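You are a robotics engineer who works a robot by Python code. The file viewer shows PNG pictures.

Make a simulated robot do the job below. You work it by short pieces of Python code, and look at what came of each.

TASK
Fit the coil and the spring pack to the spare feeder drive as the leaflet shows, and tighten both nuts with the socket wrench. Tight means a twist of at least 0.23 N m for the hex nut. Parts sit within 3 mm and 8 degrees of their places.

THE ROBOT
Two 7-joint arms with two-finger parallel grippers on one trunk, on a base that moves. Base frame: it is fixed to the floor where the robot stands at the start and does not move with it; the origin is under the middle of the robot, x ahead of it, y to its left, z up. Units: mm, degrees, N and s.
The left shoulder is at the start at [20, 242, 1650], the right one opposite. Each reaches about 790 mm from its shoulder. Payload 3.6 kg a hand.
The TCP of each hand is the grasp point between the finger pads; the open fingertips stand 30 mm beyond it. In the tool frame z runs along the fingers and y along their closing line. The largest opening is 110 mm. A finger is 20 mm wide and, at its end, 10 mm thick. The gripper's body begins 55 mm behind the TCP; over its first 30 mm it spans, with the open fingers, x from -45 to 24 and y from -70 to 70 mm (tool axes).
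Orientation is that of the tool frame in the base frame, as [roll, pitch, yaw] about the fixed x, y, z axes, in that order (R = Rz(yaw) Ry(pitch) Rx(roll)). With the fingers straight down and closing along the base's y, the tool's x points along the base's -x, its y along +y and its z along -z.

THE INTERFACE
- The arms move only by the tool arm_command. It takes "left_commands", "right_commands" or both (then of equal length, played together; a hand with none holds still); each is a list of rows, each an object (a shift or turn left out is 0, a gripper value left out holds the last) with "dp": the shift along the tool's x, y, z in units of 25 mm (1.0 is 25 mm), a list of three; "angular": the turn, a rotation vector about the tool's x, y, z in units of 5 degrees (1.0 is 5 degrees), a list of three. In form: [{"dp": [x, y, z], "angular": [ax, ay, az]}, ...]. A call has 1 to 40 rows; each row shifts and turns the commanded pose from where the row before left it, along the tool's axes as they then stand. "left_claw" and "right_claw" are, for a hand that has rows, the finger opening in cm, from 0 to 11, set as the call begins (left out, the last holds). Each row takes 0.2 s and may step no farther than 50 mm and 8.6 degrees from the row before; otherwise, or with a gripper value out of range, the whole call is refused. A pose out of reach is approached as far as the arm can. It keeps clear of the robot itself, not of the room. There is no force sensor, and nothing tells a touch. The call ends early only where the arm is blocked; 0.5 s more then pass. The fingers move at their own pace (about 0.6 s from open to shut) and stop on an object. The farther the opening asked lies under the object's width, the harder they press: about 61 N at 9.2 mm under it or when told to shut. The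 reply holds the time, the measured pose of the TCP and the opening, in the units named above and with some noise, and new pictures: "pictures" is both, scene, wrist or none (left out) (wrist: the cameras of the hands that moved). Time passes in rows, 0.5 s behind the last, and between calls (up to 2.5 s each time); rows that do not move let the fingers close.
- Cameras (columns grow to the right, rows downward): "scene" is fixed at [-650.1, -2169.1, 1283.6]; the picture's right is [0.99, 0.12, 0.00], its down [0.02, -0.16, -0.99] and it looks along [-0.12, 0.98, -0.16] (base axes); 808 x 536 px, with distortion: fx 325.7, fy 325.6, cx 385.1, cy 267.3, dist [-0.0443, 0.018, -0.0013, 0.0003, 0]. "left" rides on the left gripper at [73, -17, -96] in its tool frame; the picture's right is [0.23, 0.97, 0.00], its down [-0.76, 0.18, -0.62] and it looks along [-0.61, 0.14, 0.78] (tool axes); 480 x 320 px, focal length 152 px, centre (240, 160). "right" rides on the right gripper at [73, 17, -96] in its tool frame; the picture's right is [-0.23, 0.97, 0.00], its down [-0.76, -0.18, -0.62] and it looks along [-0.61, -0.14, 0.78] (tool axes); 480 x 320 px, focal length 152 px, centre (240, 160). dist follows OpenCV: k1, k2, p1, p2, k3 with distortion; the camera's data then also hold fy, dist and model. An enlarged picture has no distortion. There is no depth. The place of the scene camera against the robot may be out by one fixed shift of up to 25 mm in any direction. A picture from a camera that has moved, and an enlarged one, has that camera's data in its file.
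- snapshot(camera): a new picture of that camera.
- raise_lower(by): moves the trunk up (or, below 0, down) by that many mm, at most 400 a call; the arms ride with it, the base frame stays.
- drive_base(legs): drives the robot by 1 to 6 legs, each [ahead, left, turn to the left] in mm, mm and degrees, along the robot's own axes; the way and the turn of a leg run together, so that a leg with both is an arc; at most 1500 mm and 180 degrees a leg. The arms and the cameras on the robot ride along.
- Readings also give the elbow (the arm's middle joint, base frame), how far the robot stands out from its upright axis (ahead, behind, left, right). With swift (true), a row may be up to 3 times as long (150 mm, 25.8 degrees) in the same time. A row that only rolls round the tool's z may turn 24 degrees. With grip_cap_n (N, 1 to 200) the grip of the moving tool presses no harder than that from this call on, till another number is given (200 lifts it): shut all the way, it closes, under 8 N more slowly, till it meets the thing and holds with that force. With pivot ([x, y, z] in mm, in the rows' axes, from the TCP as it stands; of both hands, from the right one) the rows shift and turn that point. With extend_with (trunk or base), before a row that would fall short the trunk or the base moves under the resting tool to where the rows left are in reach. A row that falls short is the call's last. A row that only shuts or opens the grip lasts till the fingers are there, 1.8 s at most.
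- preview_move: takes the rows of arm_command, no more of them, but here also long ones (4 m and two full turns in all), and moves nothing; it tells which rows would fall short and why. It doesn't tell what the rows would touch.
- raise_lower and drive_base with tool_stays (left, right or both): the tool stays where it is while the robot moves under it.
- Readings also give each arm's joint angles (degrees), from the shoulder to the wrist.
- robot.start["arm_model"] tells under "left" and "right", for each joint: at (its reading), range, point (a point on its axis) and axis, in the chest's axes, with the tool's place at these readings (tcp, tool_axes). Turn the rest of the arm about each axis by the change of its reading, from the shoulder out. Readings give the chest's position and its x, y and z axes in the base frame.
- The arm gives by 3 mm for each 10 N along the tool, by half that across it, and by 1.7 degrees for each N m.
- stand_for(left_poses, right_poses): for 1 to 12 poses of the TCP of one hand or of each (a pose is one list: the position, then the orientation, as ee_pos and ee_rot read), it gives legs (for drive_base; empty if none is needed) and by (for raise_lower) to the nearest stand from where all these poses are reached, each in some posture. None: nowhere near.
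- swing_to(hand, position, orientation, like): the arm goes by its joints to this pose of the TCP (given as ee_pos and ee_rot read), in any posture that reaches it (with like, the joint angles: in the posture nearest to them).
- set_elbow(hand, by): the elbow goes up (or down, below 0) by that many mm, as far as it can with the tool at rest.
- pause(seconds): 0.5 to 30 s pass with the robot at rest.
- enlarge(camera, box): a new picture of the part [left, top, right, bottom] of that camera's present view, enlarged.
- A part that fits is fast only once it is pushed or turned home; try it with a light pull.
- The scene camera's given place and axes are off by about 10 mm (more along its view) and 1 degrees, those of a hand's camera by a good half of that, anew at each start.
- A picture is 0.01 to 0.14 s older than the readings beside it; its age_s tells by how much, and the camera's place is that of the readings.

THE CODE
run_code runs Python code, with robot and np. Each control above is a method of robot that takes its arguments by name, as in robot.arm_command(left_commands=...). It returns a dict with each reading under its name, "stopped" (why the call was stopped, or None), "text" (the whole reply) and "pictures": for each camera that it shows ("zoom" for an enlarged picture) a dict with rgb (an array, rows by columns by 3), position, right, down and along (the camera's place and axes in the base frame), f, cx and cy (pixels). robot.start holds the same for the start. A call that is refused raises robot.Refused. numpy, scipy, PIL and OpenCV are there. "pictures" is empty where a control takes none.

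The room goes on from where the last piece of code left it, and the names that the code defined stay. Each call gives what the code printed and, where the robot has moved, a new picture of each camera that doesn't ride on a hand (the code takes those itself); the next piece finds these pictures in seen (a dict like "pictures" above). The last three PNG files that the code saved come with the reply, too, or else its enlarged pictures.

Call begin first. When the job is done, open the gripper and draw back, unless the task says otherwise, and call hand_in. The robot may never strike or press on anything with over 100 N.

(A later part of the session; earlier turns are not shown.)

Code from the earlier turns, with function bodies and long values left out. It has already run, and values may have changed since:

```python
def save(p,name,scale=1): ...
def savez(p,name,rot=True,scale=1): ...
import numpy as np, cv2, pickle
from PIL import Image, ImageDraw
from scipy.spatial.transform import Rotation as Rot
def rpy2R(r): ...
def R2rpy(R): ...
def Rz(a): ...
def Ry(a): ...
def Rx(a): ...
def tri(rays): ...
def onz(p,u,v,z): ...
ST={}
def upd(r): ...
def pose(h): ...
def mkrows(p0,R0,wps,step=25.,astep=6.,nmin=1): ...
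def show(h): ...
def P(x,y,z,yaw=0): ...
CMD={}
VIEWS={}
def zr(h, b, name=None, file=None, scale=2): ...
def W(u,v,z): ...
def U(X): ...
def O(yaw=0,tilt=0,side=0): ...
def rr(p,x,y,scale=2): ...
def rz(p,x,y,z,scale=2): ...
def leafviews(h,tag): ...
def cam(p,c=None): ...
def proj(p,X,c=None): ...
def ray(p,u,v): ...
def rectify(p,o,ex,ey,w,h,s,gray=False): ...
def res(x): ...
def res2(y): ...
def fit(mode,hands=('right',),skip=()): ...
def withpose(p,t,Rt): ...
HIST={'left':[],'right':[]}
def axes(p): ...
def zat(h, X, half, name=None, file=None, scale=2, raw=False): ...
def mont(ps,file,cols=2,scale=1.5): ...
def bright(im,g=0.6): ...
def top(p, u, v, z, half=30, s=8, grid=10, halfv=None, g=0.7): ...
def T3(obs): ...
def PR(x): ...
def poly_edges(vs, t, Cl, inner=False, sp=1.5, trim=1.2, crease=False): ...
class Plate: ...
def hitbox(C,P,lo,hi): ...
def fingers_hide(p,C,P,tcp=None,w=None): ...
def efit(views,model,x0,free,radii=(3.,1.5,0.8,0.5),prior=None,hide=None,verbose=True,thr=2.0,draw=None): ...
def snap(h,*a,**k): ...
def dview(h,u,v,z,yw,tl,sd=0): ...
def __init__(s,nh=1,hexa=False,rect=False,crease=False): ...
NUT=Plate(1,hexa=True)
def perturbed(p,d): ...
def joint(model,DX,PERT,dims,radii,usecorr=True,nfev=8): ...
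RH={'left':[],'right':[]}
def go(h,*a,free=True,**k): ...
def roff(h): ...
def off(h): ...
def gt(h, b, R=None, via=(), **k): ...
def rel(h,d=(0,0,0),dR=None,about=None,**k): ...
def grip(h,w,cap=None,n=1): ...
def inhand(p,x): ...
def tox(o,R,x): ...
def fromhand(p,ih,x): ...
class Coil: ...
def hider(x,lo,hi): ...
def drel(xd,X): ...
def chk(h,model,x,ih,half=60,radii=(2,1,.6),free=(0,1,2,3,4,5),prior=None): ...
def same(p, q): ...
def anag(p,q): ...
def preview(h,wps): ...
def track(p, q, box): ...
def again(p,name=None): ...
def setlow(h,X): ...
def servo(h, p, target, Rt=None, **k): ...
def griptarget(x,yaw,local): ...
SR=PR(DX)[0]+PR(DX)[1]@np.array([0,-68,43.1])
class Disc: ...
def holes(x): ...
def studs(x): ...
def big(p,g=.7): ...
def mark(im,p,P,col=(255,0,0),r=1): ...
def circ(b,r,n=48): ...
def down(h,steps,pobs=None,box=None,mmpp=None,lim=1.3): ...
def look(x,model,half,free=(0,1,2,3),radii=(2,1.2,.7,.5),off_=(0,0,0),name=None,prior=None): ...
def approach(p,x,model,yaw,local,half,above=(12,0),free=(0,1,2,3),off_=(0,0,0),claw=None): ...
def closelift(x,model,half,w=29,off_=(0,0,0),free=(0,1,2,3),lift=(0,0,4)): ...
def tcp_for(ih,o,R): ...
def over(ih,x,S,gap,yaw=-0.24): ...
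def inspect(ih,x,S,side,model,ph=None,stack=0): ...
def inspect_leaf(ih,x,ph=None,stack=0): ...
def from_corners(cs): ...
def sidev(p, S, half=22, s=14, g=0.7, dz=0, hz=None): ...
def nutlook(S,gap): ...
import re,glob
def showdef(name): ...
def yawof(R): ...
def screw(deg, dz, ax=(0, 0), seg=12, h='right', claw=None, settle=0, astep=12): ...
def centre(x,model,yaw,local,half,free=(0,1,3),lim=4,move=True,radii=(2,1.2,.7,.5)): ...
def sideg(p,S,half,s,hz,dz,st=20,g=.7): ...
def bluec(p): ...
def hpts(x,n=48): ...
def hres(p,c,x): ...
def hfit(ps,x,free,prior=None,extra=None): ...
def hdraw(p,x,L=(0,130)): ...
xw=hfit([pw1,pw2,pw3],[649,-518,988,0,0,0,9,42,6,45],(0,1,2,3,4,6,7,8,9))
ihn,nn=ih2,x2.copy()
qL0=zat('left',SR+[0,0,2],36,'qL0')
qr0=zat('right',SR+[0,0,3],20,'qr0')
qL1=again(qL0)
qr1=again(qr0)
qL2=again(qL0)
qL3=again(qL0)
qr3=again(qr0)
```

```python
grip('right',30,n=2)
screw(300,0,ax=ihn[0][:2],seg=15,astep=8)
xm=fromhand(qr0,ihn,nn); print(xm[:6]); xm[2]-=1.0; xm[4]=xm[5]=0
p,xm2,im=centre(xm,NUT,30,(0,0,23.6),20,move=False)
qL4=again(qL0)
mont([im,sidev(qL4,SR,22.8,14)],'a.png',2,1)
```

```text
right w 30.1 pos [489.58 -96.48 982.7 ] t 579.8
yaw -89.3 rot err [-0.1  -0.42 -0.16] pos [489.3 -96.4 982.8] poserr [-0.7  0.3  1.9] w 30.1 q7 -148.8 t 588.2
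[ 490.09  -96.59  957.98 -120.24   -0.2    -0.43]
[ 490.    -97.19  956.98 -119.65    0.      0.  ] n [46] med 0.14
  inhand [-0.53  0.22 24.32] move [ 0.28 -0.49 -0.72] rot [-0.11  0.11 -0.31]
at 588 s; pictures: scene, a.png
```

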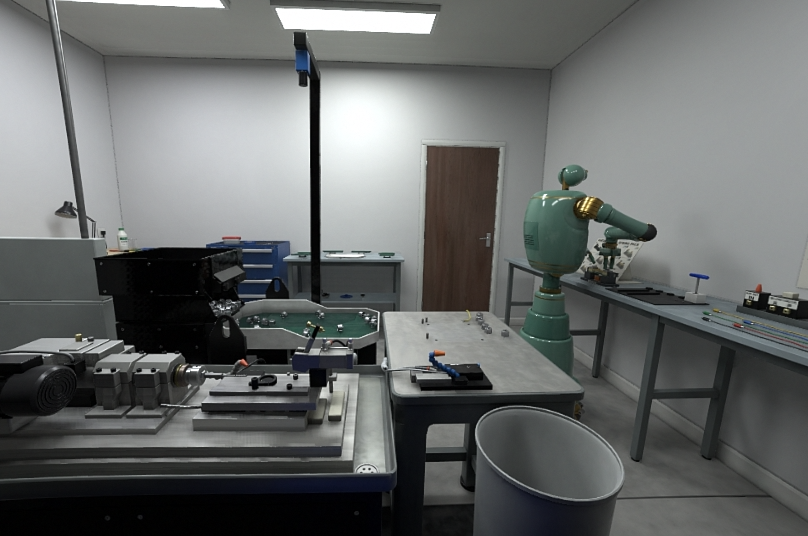

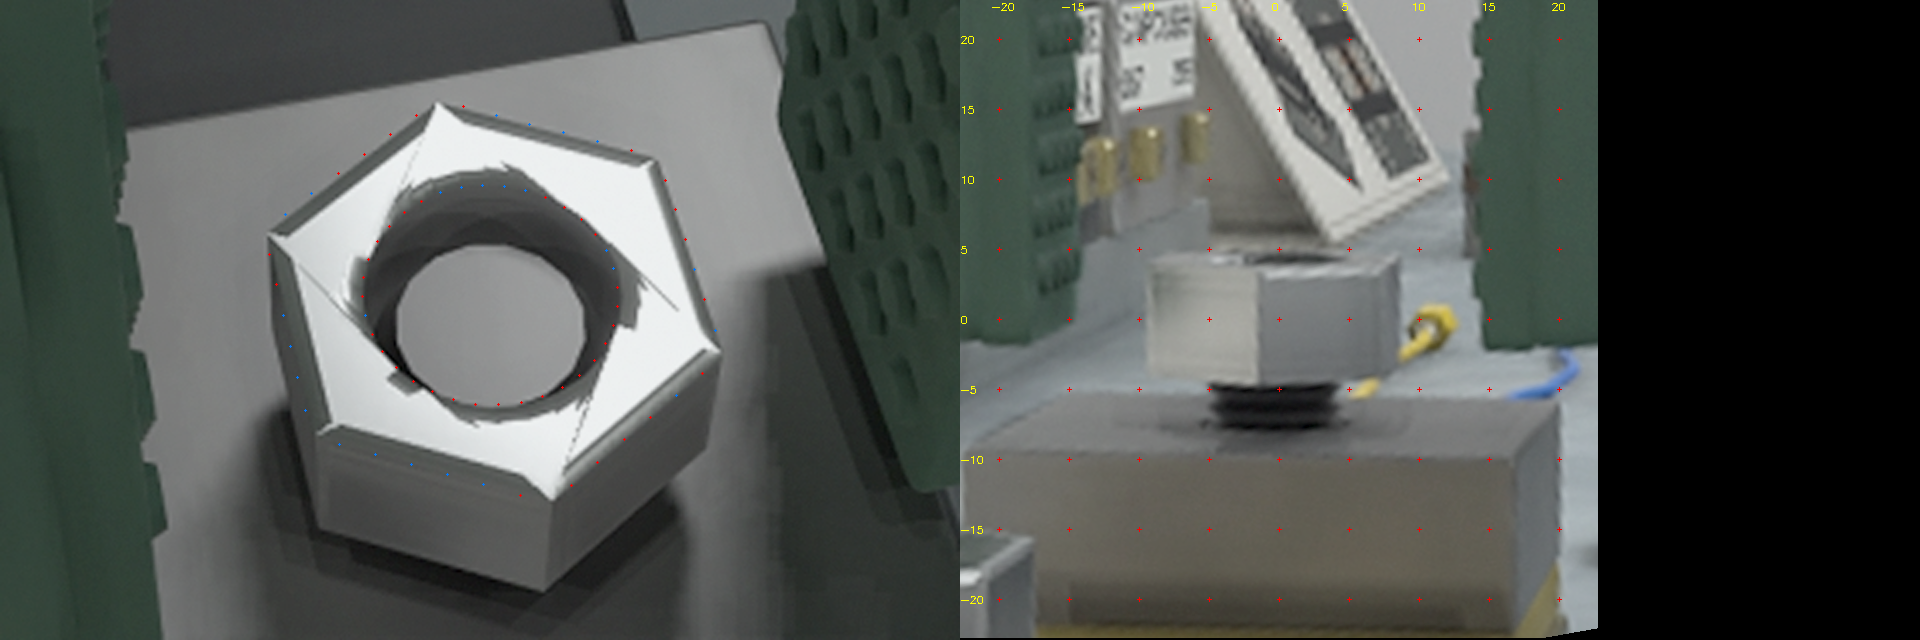

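```python
rel('right',(0.2,-0.5,-0.8),step=3,quiet=True,free=False)
grip('right',10,n=2)
screw(-180,-0.75,ax=(0,0),seg=8,astep=8)
screw(-120,-0.5,ax=(0,0),seg=8,astep=8)
grip('right',30,n=2)
screw(120,0,ax=(0,0),seg=16,astep=8)
xm[2]-=1.25
p,xm2,im=centre(xm,NUT,-150,(0,0,23.6),20,move=False)
qL5=again(qL0)
mont([im,sidev(qL5,SR,12,26,dz=-2)],'a.png',2,1)
```

```text
right w 16.1 pos [488.93 -96.16 981.  ] t 589.4
yaw 90.4 rot err [-0.3  -0.17 -0.46] pos [489.5 -96.7 981.5] poserr [-0.7  0.6  2.1] w 16.1 q7 30.0 t 594.4
yaw -29.8 rot err [-0.23 -0.32 -0.66] pos [489.8 -97.  981. ] poserr [-0.4  0.2  2.1] w 16.1 q7 148.0 t 597.7
right w 30.1 pos [490.34 -96.82 981.4 ] t 598.4
yaw 90.5 rot err [-0.08 -0.23 -0.36] pos [490.5 -96.5 981.6] poserr [0.3 0.7 2.7] w 30.1 q7 30.1 t 602.3
[ 489.48  -97.32  955.73 -121.46    0.      0.  ] n [69] med 0.05
  inhand [ 0.25  0.95 23.9 ] move [-0.76 -0.41 -0.3 ] rot [ 0.29  0.49 -1.95]
at 602 s; pictures: scene, a.png
```

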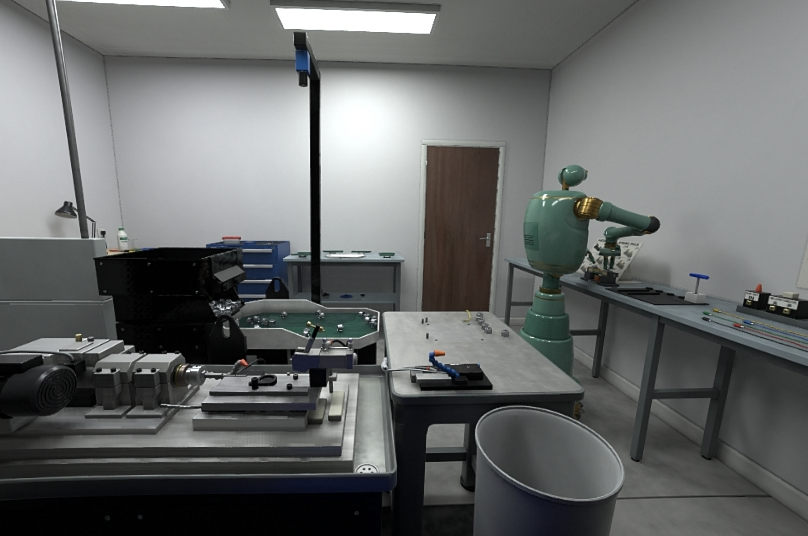

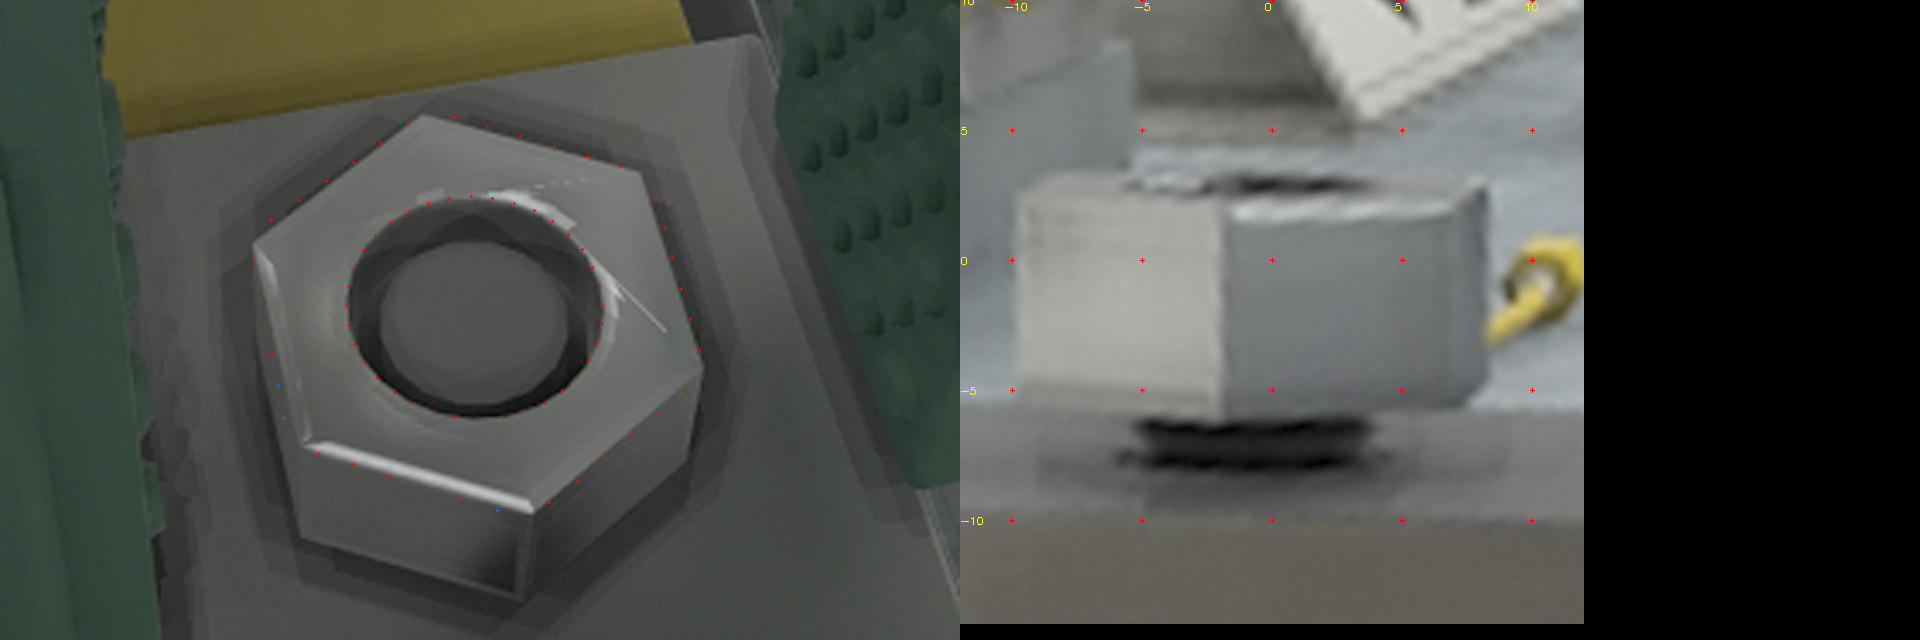

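```python
rel('right',(-0.7,-0.3,0.2),step=3,quiet=True,free=False)
grip('right',10,n=2)
screw(-120,-0.5,ax=(0,0),seg=8,astep=8)
grip('right',30,n=2)
rel('right',(0,0,30),step=10,quiet=True)
qL6=again(qL0); qr6=zat('right',SR,40)
mont([big(qr6,.55),sidev(qL6,SR,12,26,dz=-2)],'a.png',2,1)
for h_ in (1085,1110):
    print(h_, preview('right',[(W(490,-96.5,h_),O(-30)),(W(490,-96.5,h_),O(120)),(W(490,-96.5,h_),O(270)),(W(490,39,h_),O(270)),(W(490,39,h_),O(120)),(W(490,39,h_),O(-30))]))
```

```text
right w 16.1 pos [489.97 -97.16 981.6 ] t 603.6
yaw -29.6 rot err [-0.16 -0.13 -0.46] pos [488.1 -97.3 980.7] poserr [-1.4  0.2  2.1] w 16.0 q7 148.0 t 607.1
right w 30.1 pos [488.67 -97.64 981.5 ] t 607.8
every row is in reach
1085 None
every row is in reach
1110 None
at 609 s; pictures: scene, a.png
```

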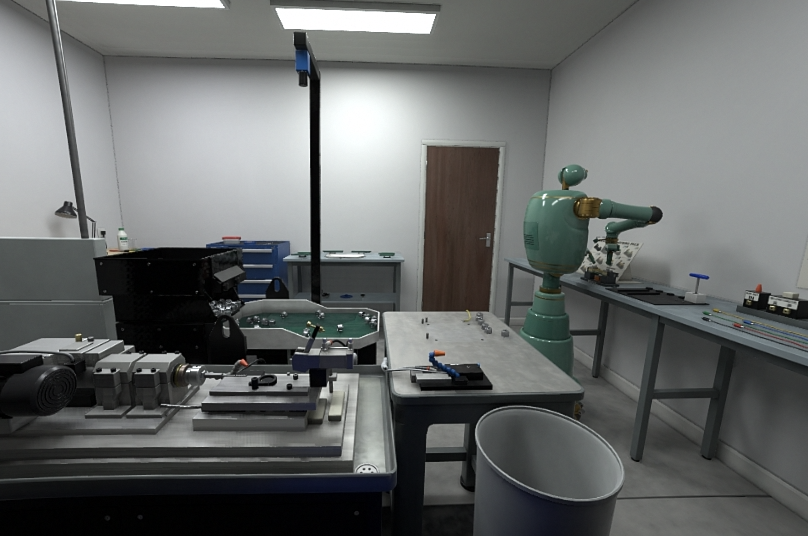

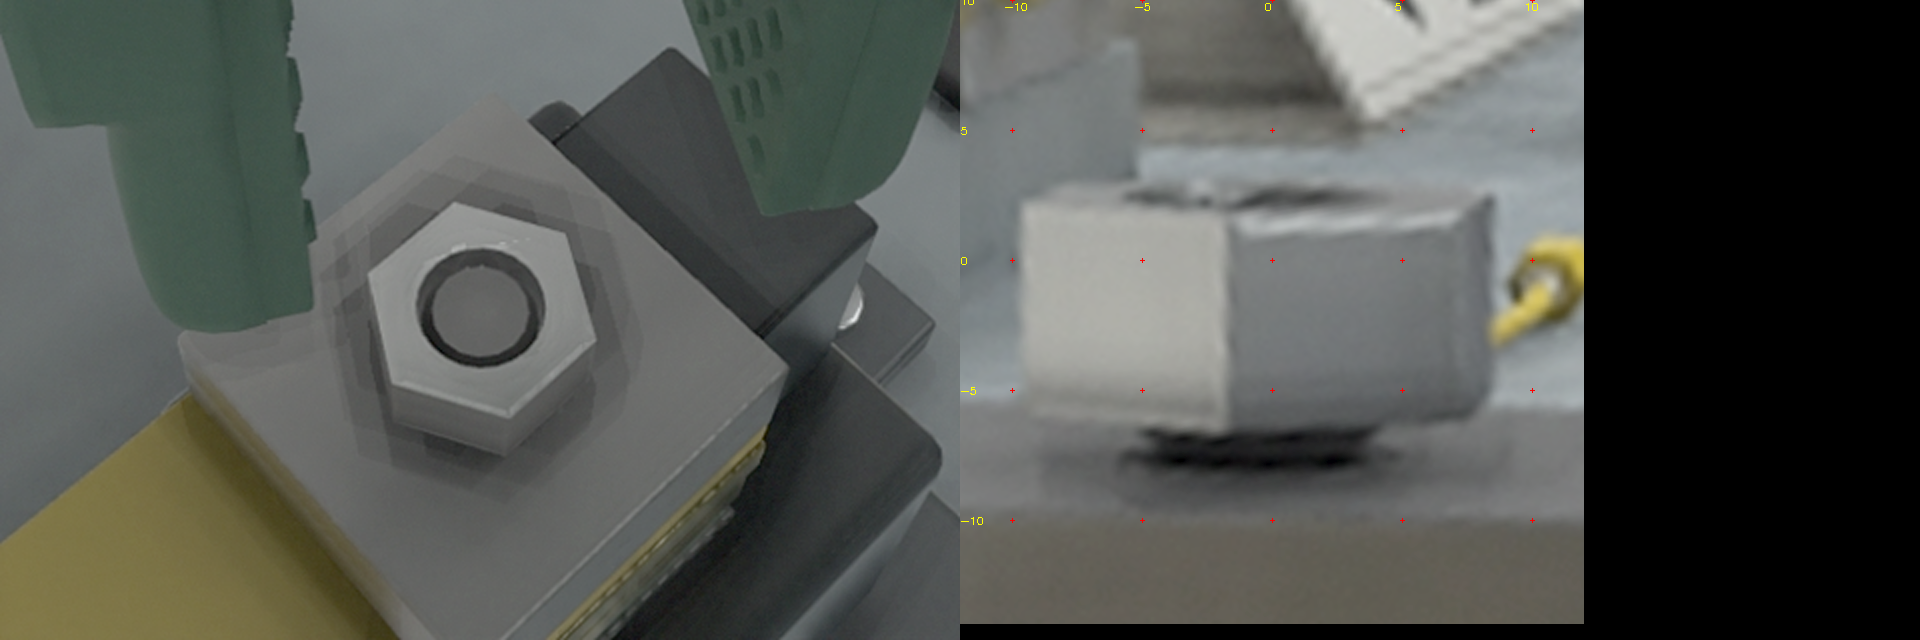

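```python
import os
print([ (k,U(np.array(v['position'])).round(0).tolist()) for k,v in VIEWS.items()][:40])
print(sorted(glob.glob('*.png'),key=os.path.getmtime)[:60])
```

```text
[('l1', [258.0, -9.0, 1186.0]), ('r1', [220.0, -263.0, 1155.0]), ('l2', [342.0, 96.0, 1168.0]), ('r2', [396.0, -302.0, 1154.0]), ('r2z', [396.0, -302.0, 1154.0]), ('l3', [405.0, 203.0, 1126.0]), ('cl0', [407.0, 203.0, 1125.0]), ('cl1', [386.0, 288.0, 1086.0]), ('cl2', [371.0, 191.0, 1093.0]), ('cl3', [370.0, 192.0, 1091.0]), ('cl4', [360.0, 223.0, 1108.0]), ('cl5', [394.0, 128.0, 1114.0]), ('cl6', [400.0, 314.0, 1105.0]), ('cl7', [431.0, 73.0, 1101.0]), ('cr0', [388.0, -125.0, 1115.0]), ('cr1', [416.0, 36.0, 1135.0]), ('cr2', [384.0, 19.0, 1096.0]), ('cr3', [407.0, -48.0, 1095.0]), ('cr4', [396.0, -26.0, 1106.0]), ('cr5', [386.0, 49.0, 1096.0]), ('cr6', [408.0, 89.0, 1113.0]), ('cr7', [429.0, -93.0, 1111.0]), ('d0', [418.0, -24.0, 1116.0]), ('dz0', [418.0, -24.0, 1116.0]), ('dl0', [418.0, -24.0, 1116.0]), ('dr0', [418.0, -24.0, 1116.0]), ('dc0', [418.0, -24.0, 1116.0]), ('d1', [485.0, -24.0, 1135.0]), ('dz1', [485.0, -24.0, 1135.0]), ('dl1', [485.0, -24.0, 1135.0]), ('dr1', [485.0, -24.0, 1135.0]), ('dc1', [485.0, -24.0, 1135.0]), ('d2', [344.0, -24.0, 1076.0]), ('dz2', [344.0, -24.0, 1076.0]), ('dl2', [344.0, -24.0, 1076.0]), ('dr2', [344.0, -24.0, 1076.0]), ('dc2', [344.0, -24.0, 1076.0]), ('m0', [438.0, -375.0, 1105.0]), ('m0_green', [438.0, -375.0, 1105.0]), ('m0_yellow', [438.0, -375.0, 1105.0])]
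['l.png', 'r.png', 'z.png', 'z1.png', 'z2.png', 'z3.png', 'c.png', 'b.png', 'a.png']
at 609 s; pictures: none, as the robot has not moved
```

```python
Image.open('z1.png').save('a.png'); Image.open('z2.png').save('b.png'); Image.open('z3.png').save('c.png')
```

```text
at 609 s; pictures: a.png, b.png, c.png
```

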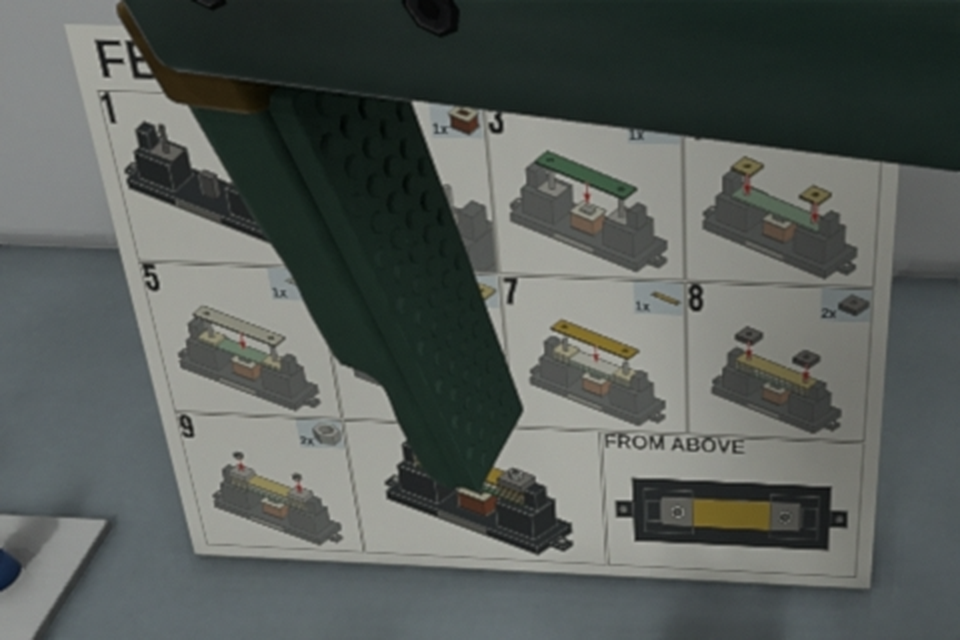

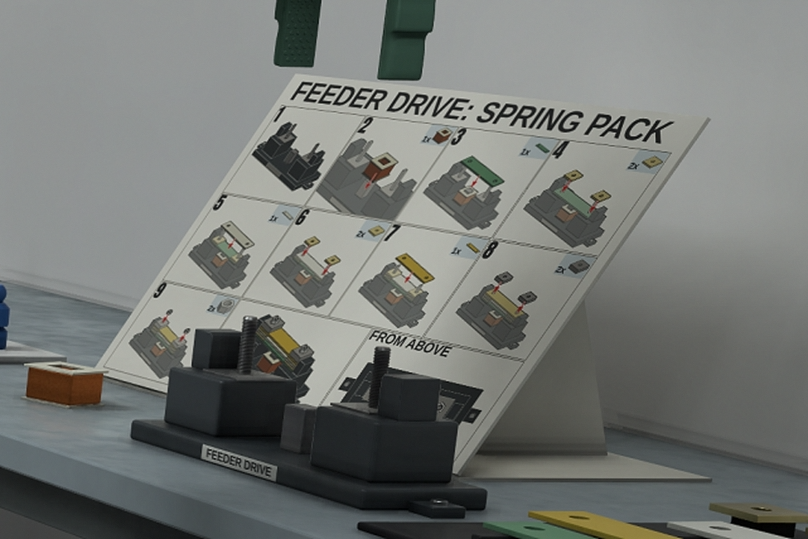

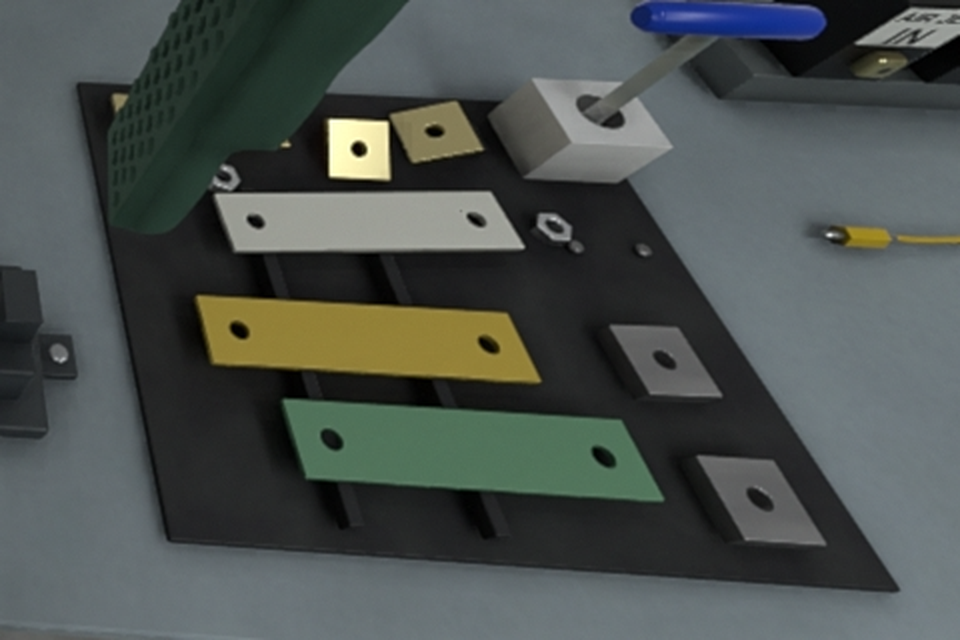

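```python
print(preview('right',[(W(520,-250,1050),O(30)),(W(647,-519,1050),O(90)),(W(647,-519,974),O(90)),(W(647,-519,1100),O(90)),(W(490,-200,1100),O(90))]))
gt('right',(647.2,-519.2,1050),O(90),via=[((520,-250,1050),O(30))],claw=45,settle=1)
HIST['right']=HIST['right'][-1:]
gt('right',(647.2,-519.2,1030),O(90),settle=1)
p=zat('right',W(647,-519,985),75); xw2=hfit([p],xw,(0,1,2,3),prior=None); print(inhand(p,xw2)[0])
mont([hdraw(p,xw2)],'a.png',1,1)
```

```text
every row is in reach
None
right at [ 723.2 -400.8 1056.7] [-179.8, -0.2, -80.4] err [-3.53 -2.91 10.7 ] [-0.24 -0.24 -0.51] w 45.1 q [80.2, 57.8, -84.1, 73.7, 115.3, -100.0, -42.9]
right at [ 728.  -397.6 1027.6] [-179.8, -0.2, -80.4] err [-3.05 -1.58  8.3 ] [-0.25 -0.28 -0.56] w 45.1 q [77.1, 55.7, -83.8, 70.5, 112.7, -96.2, -45.7]
[ 646.9  -518.72  988.38    0.15    0.8     0.      9.08   40.23    5.86   44.78] med 0.11
[ 0.13  1.11 40.08]
at 615 s; pictures: scene, a.png
```

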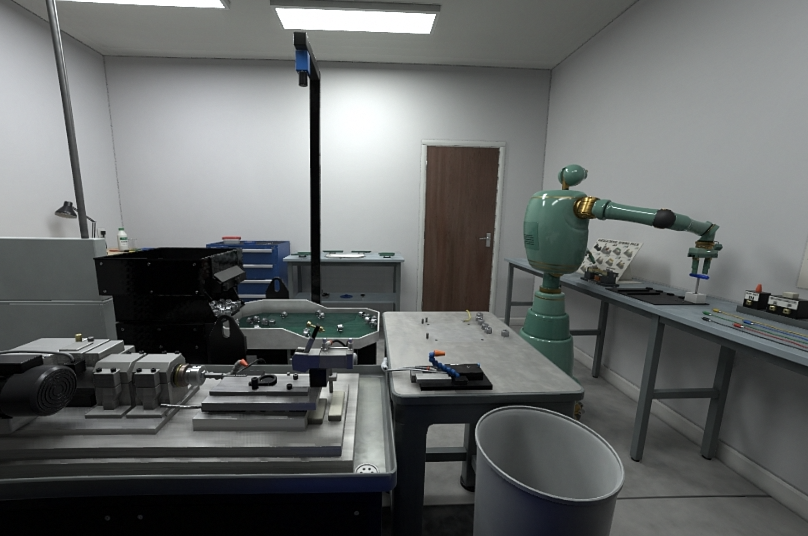

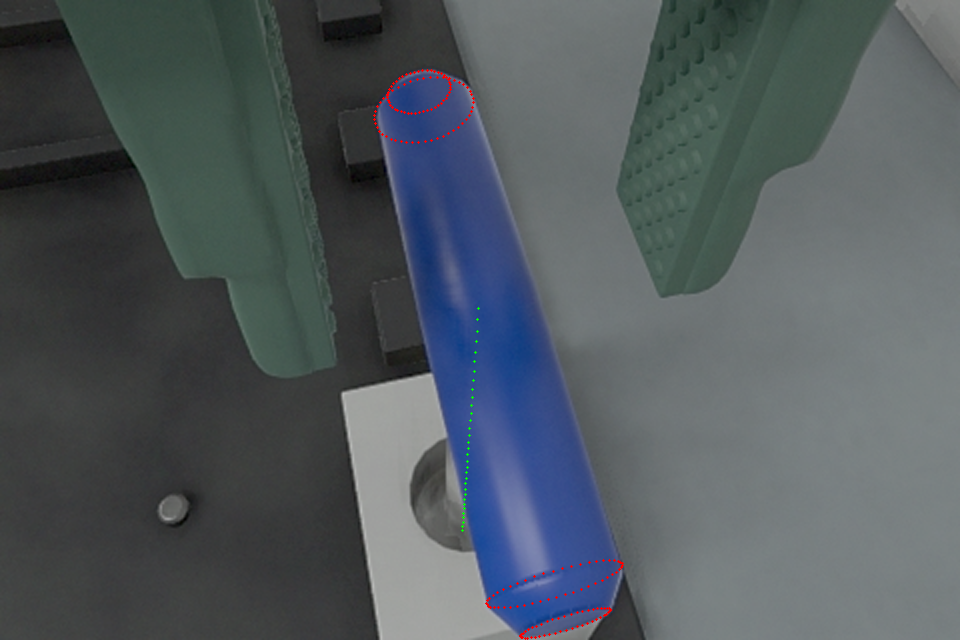

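```python
open('h23.py','a').write('''
def resync(h,n=2,nr=4):
    p,R=CMD[h]; o=np.mean(HIST[h][-n:],0); r=Rot.from_rotvec(np.mean(RH[h][-nr:],0)).as_matrix() if RH[h] else np.eye(3)
    CMD[h]=(p+o,r@R); HIST[h]=[np.zeros(3)]*2; RH[h]=[np.zeros(3)]*2
''')
exec(open('h23.py').read())
print(np.degrees(RH['right'][-6:]))
resync('right')
xw2[4]=0; xw2[3]=0.2
tg,Rg=griptarget(xw2,90,(0,0,-15)); print(U(tg-p['tcp'][0]))
servo('right',p,tg+[0,0,20],Rg,step=10,settle=1)
p=zat('right',W(647,-519,985),80); xw3=hfit([p],xw2,(0,1,2,3)); print(inhand(p,xw3)[0])
im1=hdraw(p,xw3)
xw3[3]=0.2; tg,Rg=griptarget(xw3,90,(0,0,-15)); print(U(tg-p['tcp'][0]))
if np.linalg.norm(tg-p['tcp'][0]-[0,0,-20])<4: servo('right',p,tg,Rg,step=10,settle=1)
p=zat('right',W(647,-519,985),80); xw3=hfit([p],xw3,(0,1,2,3)); print(inhand(p,xw3)[0])
mont([im1,hdraw(p,xw3)],'a.png',2,1)
```

```text
[[-0.05 -0.18 -0.25]
 [-0.43  0.04 -0.27]
 [-0.28 -0.24 -0.3 ]
 [-0.2  -0.27 -0.4 ]
 [-0.01 -0.27 -0.03]
 [-0.24 -0.24 -0.51]]
[ -0.94  -0.27 -55.09]
right at [ 727.8 -397.6  993.8] [-179.7, 0.0, -79.5] err [0.92 1.09 0.09] [-0.02 -0.37  0.05] w 45.1 q [73.0, 53.9, -83.4, 67.4, 109.7, -91.2, -49.8]
[ 646.73 -518.77  988.95    0.29    0.      0.      9.08   40.23    5.86   44.78] med 0.20
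[0.28 0.65 4.57]
[ -0.63  -0.29 -19.57]
right at [ 729.  -398.8  974.5] [179.6, -0.1, -80.1] err [2.69 0.29 0.36] [-0.28  0.05 -0.23] w 45.1 q [71.1, 52.3, -83.3, 64.5, 108.7, -89.2, -51.4]
[ 647.67 -518.31  988.13   -0.6     0.      0.      9.08   40.23    5.86   44.78] med 0.27
[ -0.66  -0.04 -13.79]
at 617 s; pictures: scene, a.png
```

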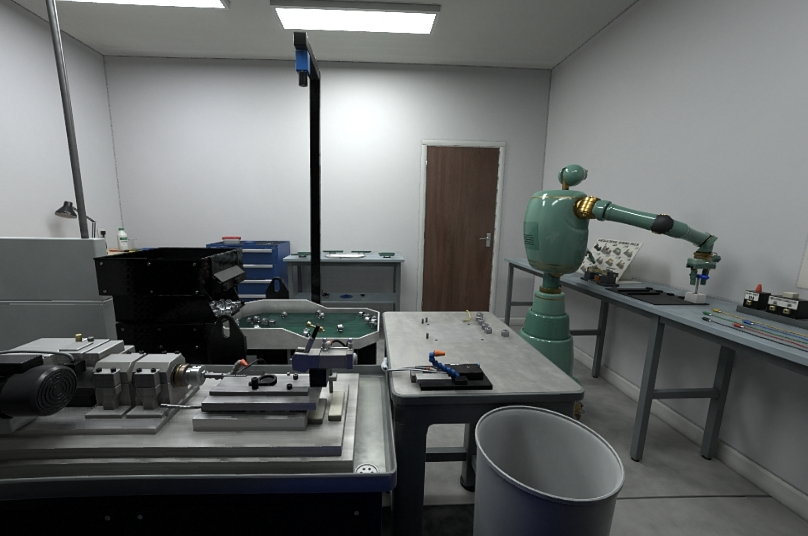

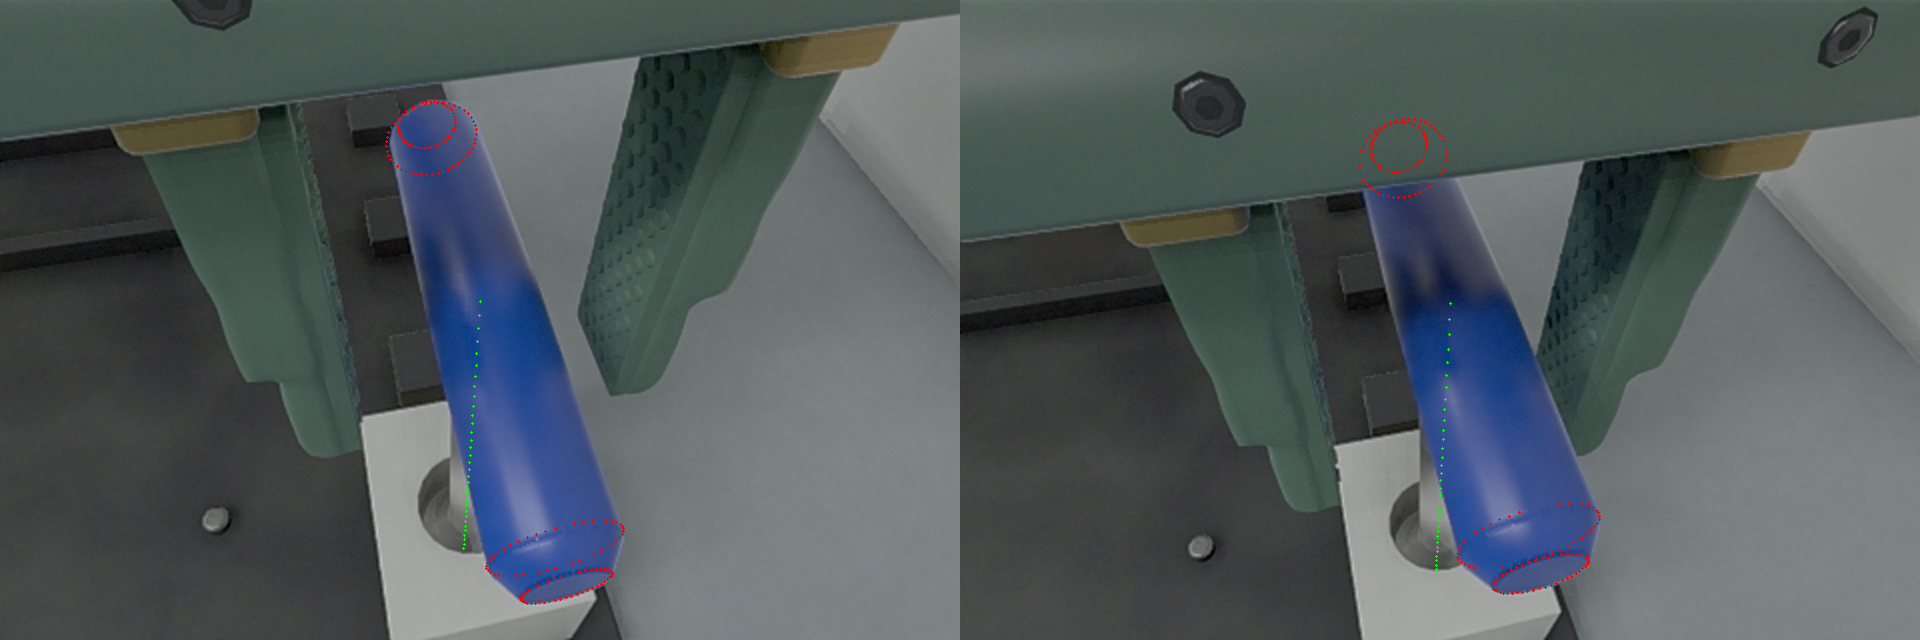

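```python
grip('right',24,n=2); grip('right',7,n=3)
pH=zat('right',W(647,-519,890),70,'pH'); pHw=again(p)
wr_home=(pH['tcp'][0].copy(),pH['tcp'][1].copy()); print(U(wr_home[0]))
xw4=hfit([pHw],xw3,(0,1,2,3)); ihw=inhand(pHw,xw4); print(ihw[0])
rel('right',(0,0,8),step=3,settle=1,quiet=True)
q=again(pHw); qH=again(pH); print(ST['right_grip_width'])
mont([anag(pHw,q),big(pH,.6),big(qH,.6)],'a.png',2,1)
```

```text
right w 24.1 pos [ 648.97 -519.38  974.1 ] t 617.6
right w 17.2 pos [ 648.59 -519.22  974.1 ] t 618.6
[ 647.49 -518.96  974.17]
[ 649.42 -520.85  997.33   -8.36    0.      0.      9.08   40.23    5.86   44.78] med 1.48
[  1.93  -1.81 -23.16]
17.2
at 620 s; pictures: scene, a.png
```

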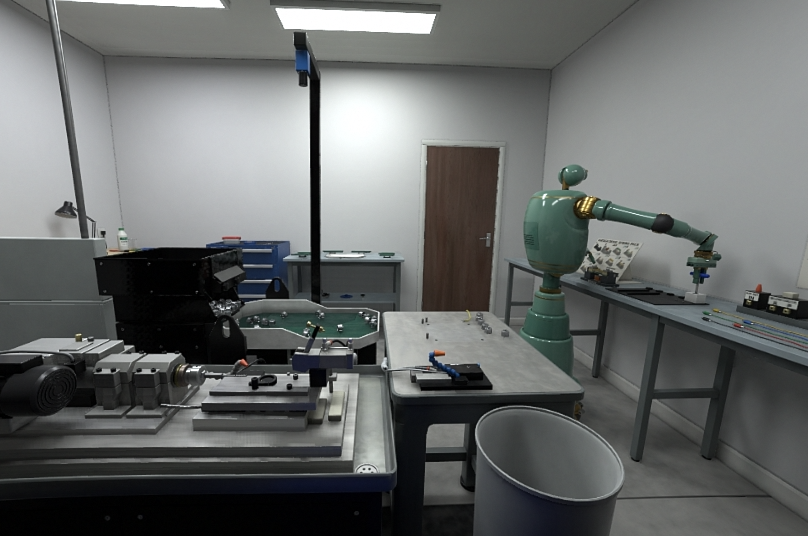

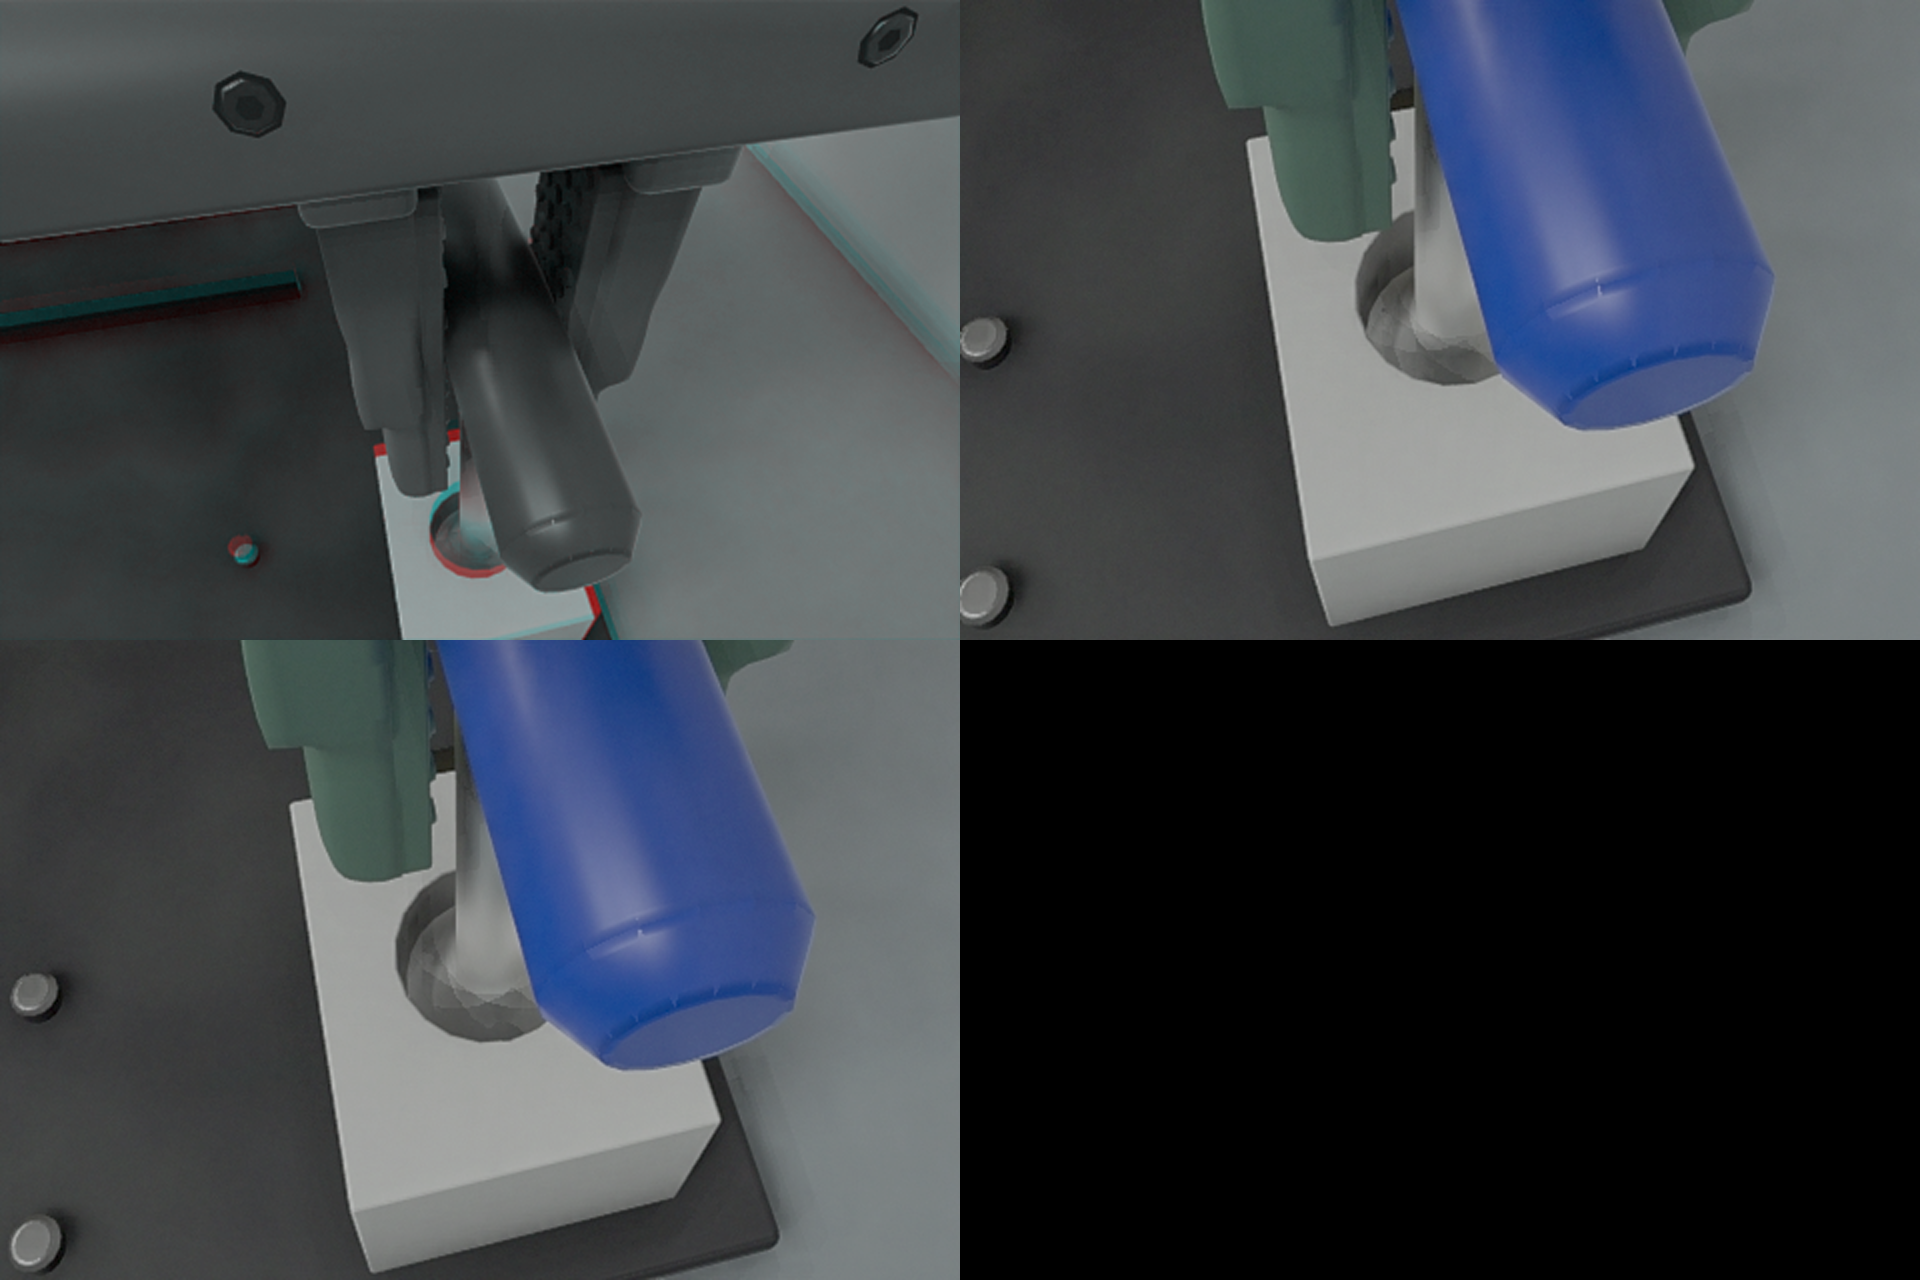

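```python
REF={0:pH,8:qH}
rel('right',(0,0,22),step=5,settle=1,quiet=True); REF[30]=again(pH)
rel('right',(0,0,18),step=5,settle=1,quiet=True); REF[48]=again(pH)
rel('right',(0,0,12),step=6,settle=1,quiet=True); REF[60]=again(pH)
pl=zat('left',W(647,-519,950),150)
print({k:U(v['tcp'][0]).round(1) for k,v in REF.items()},ST['right_grip_width'])
mont([big(REF[k],.6) for k in (30,48,60)]+[big(pl,.6)],'a.png',2,1)
```

```text
{0: array([ 647.5, -519. ,  974.2]), 8: array([ 647.7, -519.2,  981.6]), 30: array([ 647.2, -519.3, 1004.4]), 48: array([ 647.7, -519. , 1022. ]), 60: array([ 647.9, -519.5, 1034.2])} 17.2
at 623 s; pictures: scene, a.png
```

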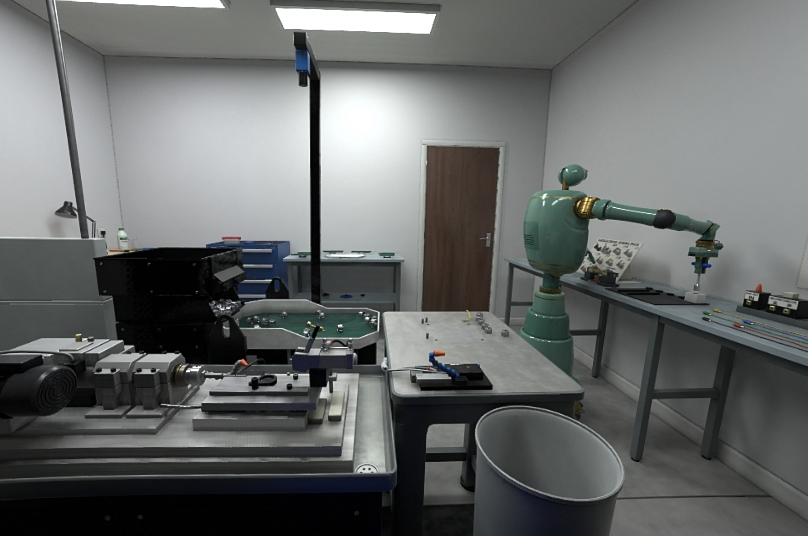

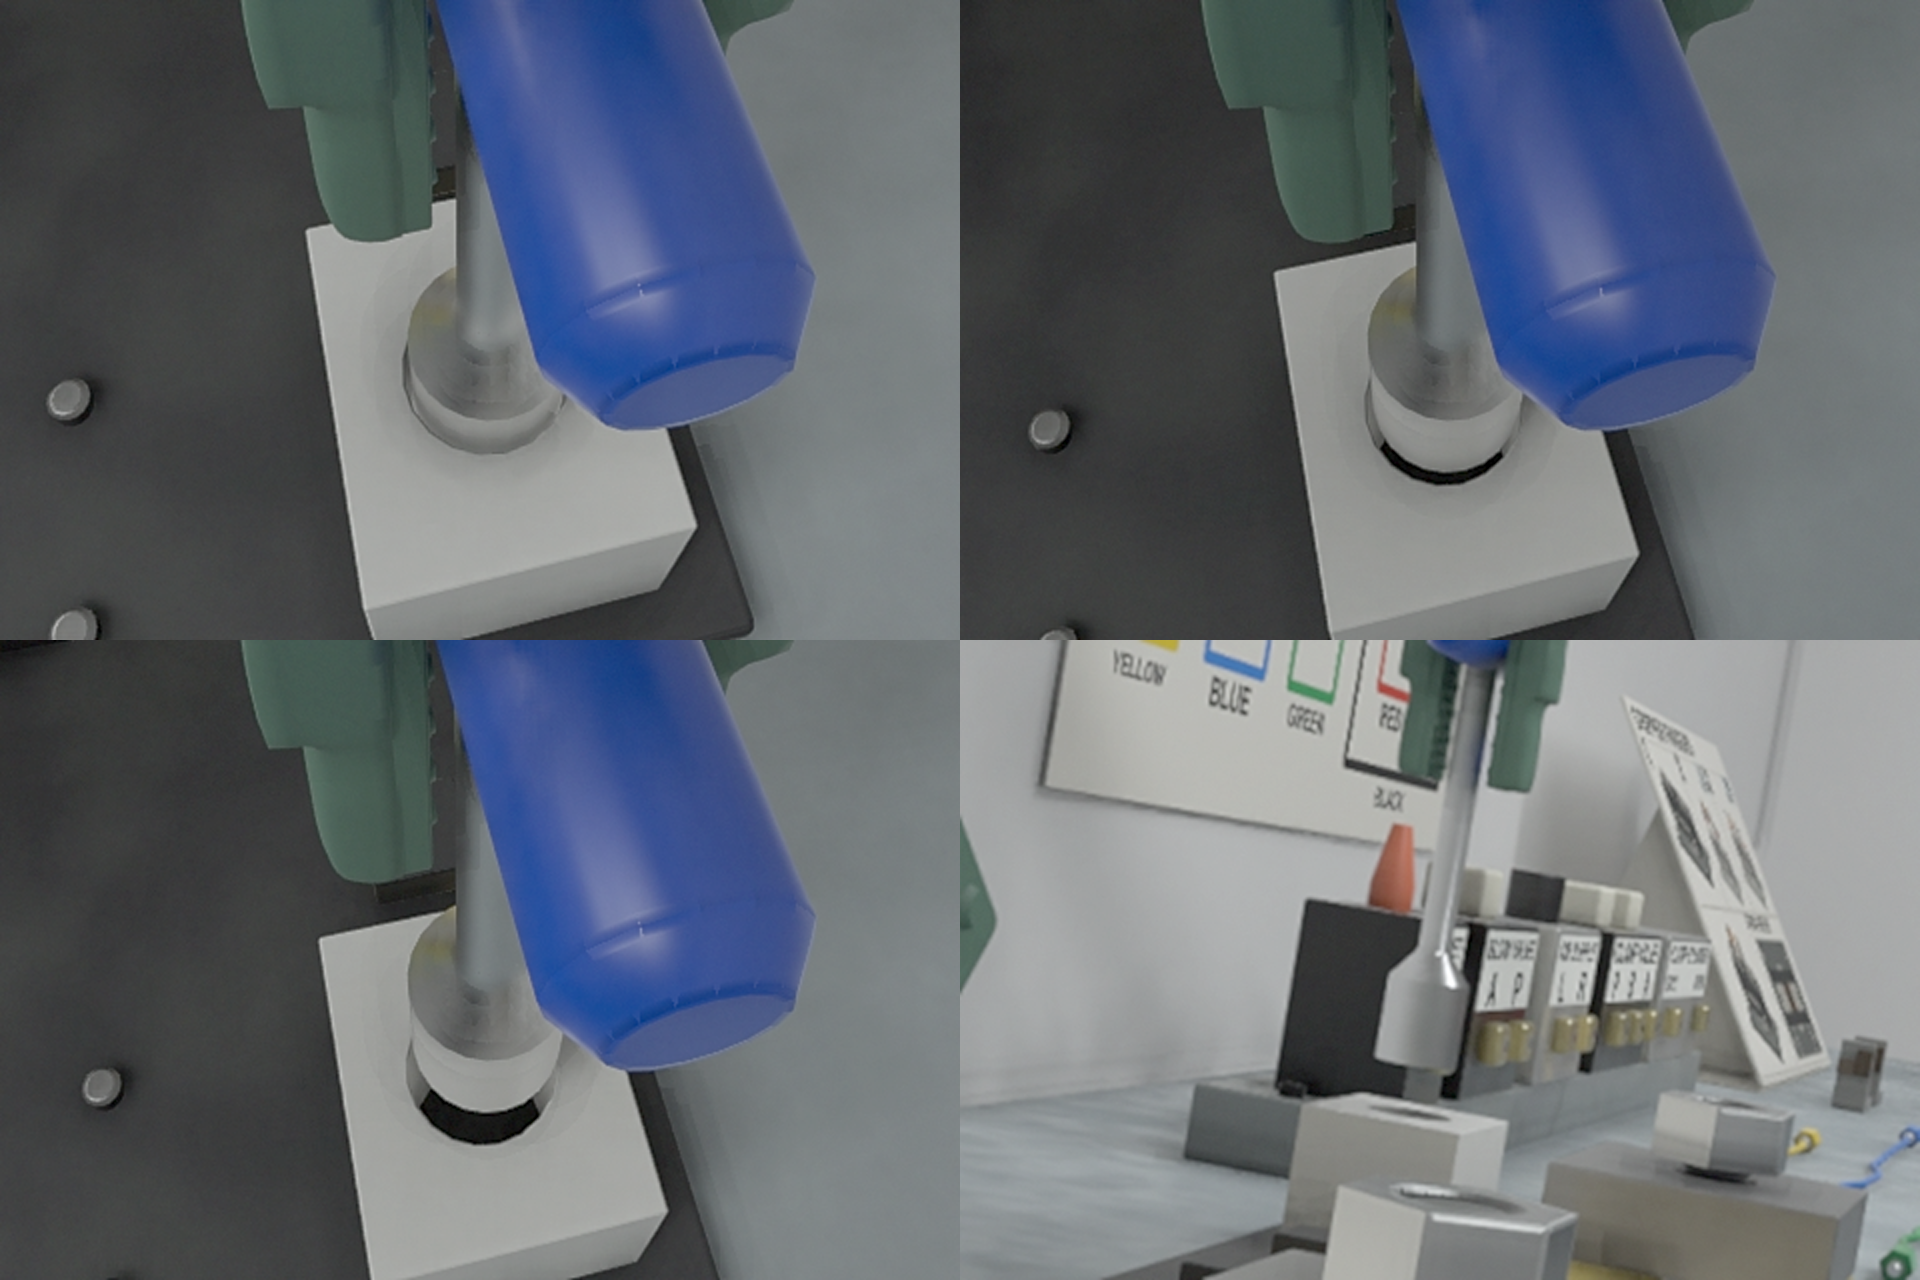

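```python
print(preview('right',[(W(647,-519,1110),O(90)),(W(490,-200,1110),O(90)),(W(480,-100,1110),O(90,45))]))
gt('right',(490,-200,1110),O(90),via=[((647.5,-519,1110),O(90))],step=20)
gt('right',(480,-100,1110),O(90,45),step=15,astep=5,settle=1)
t,Rt=pose('right'); tip=t+Rt[:,2]*118.2; print(U(tip))
ps1=zat('left',tip,36,'ps1'); q=again(pHw)
mont([big(ps1,.6),anag(pHw,q)],'a.png',2,1)
```

```text
every row is in reach
None
right at [ 517.8 -113.6 1108.4] [-179.7, -0.3, -80.0] err [ 2.02 -1.78 -1.59] [-0.24 -0.35  0.  ] w 17.2 q [93.7, 36.9, -94.6, 123.2, 120.6, -104.4, 29.0]
right at [ 489.9  -15.4 1109.1] [-179.7, 44.8, -79.7] err [ 1.39 -0.52 -1.07] [-0.16 -0.24  0.09] w 17.2 q [65.6, 42.1, -74.3, 125.6, 98.2, -64.2, 4.1]
[ 479.97  -16.95 1025.23]
at 630 s; pictures: scene, a.png
```

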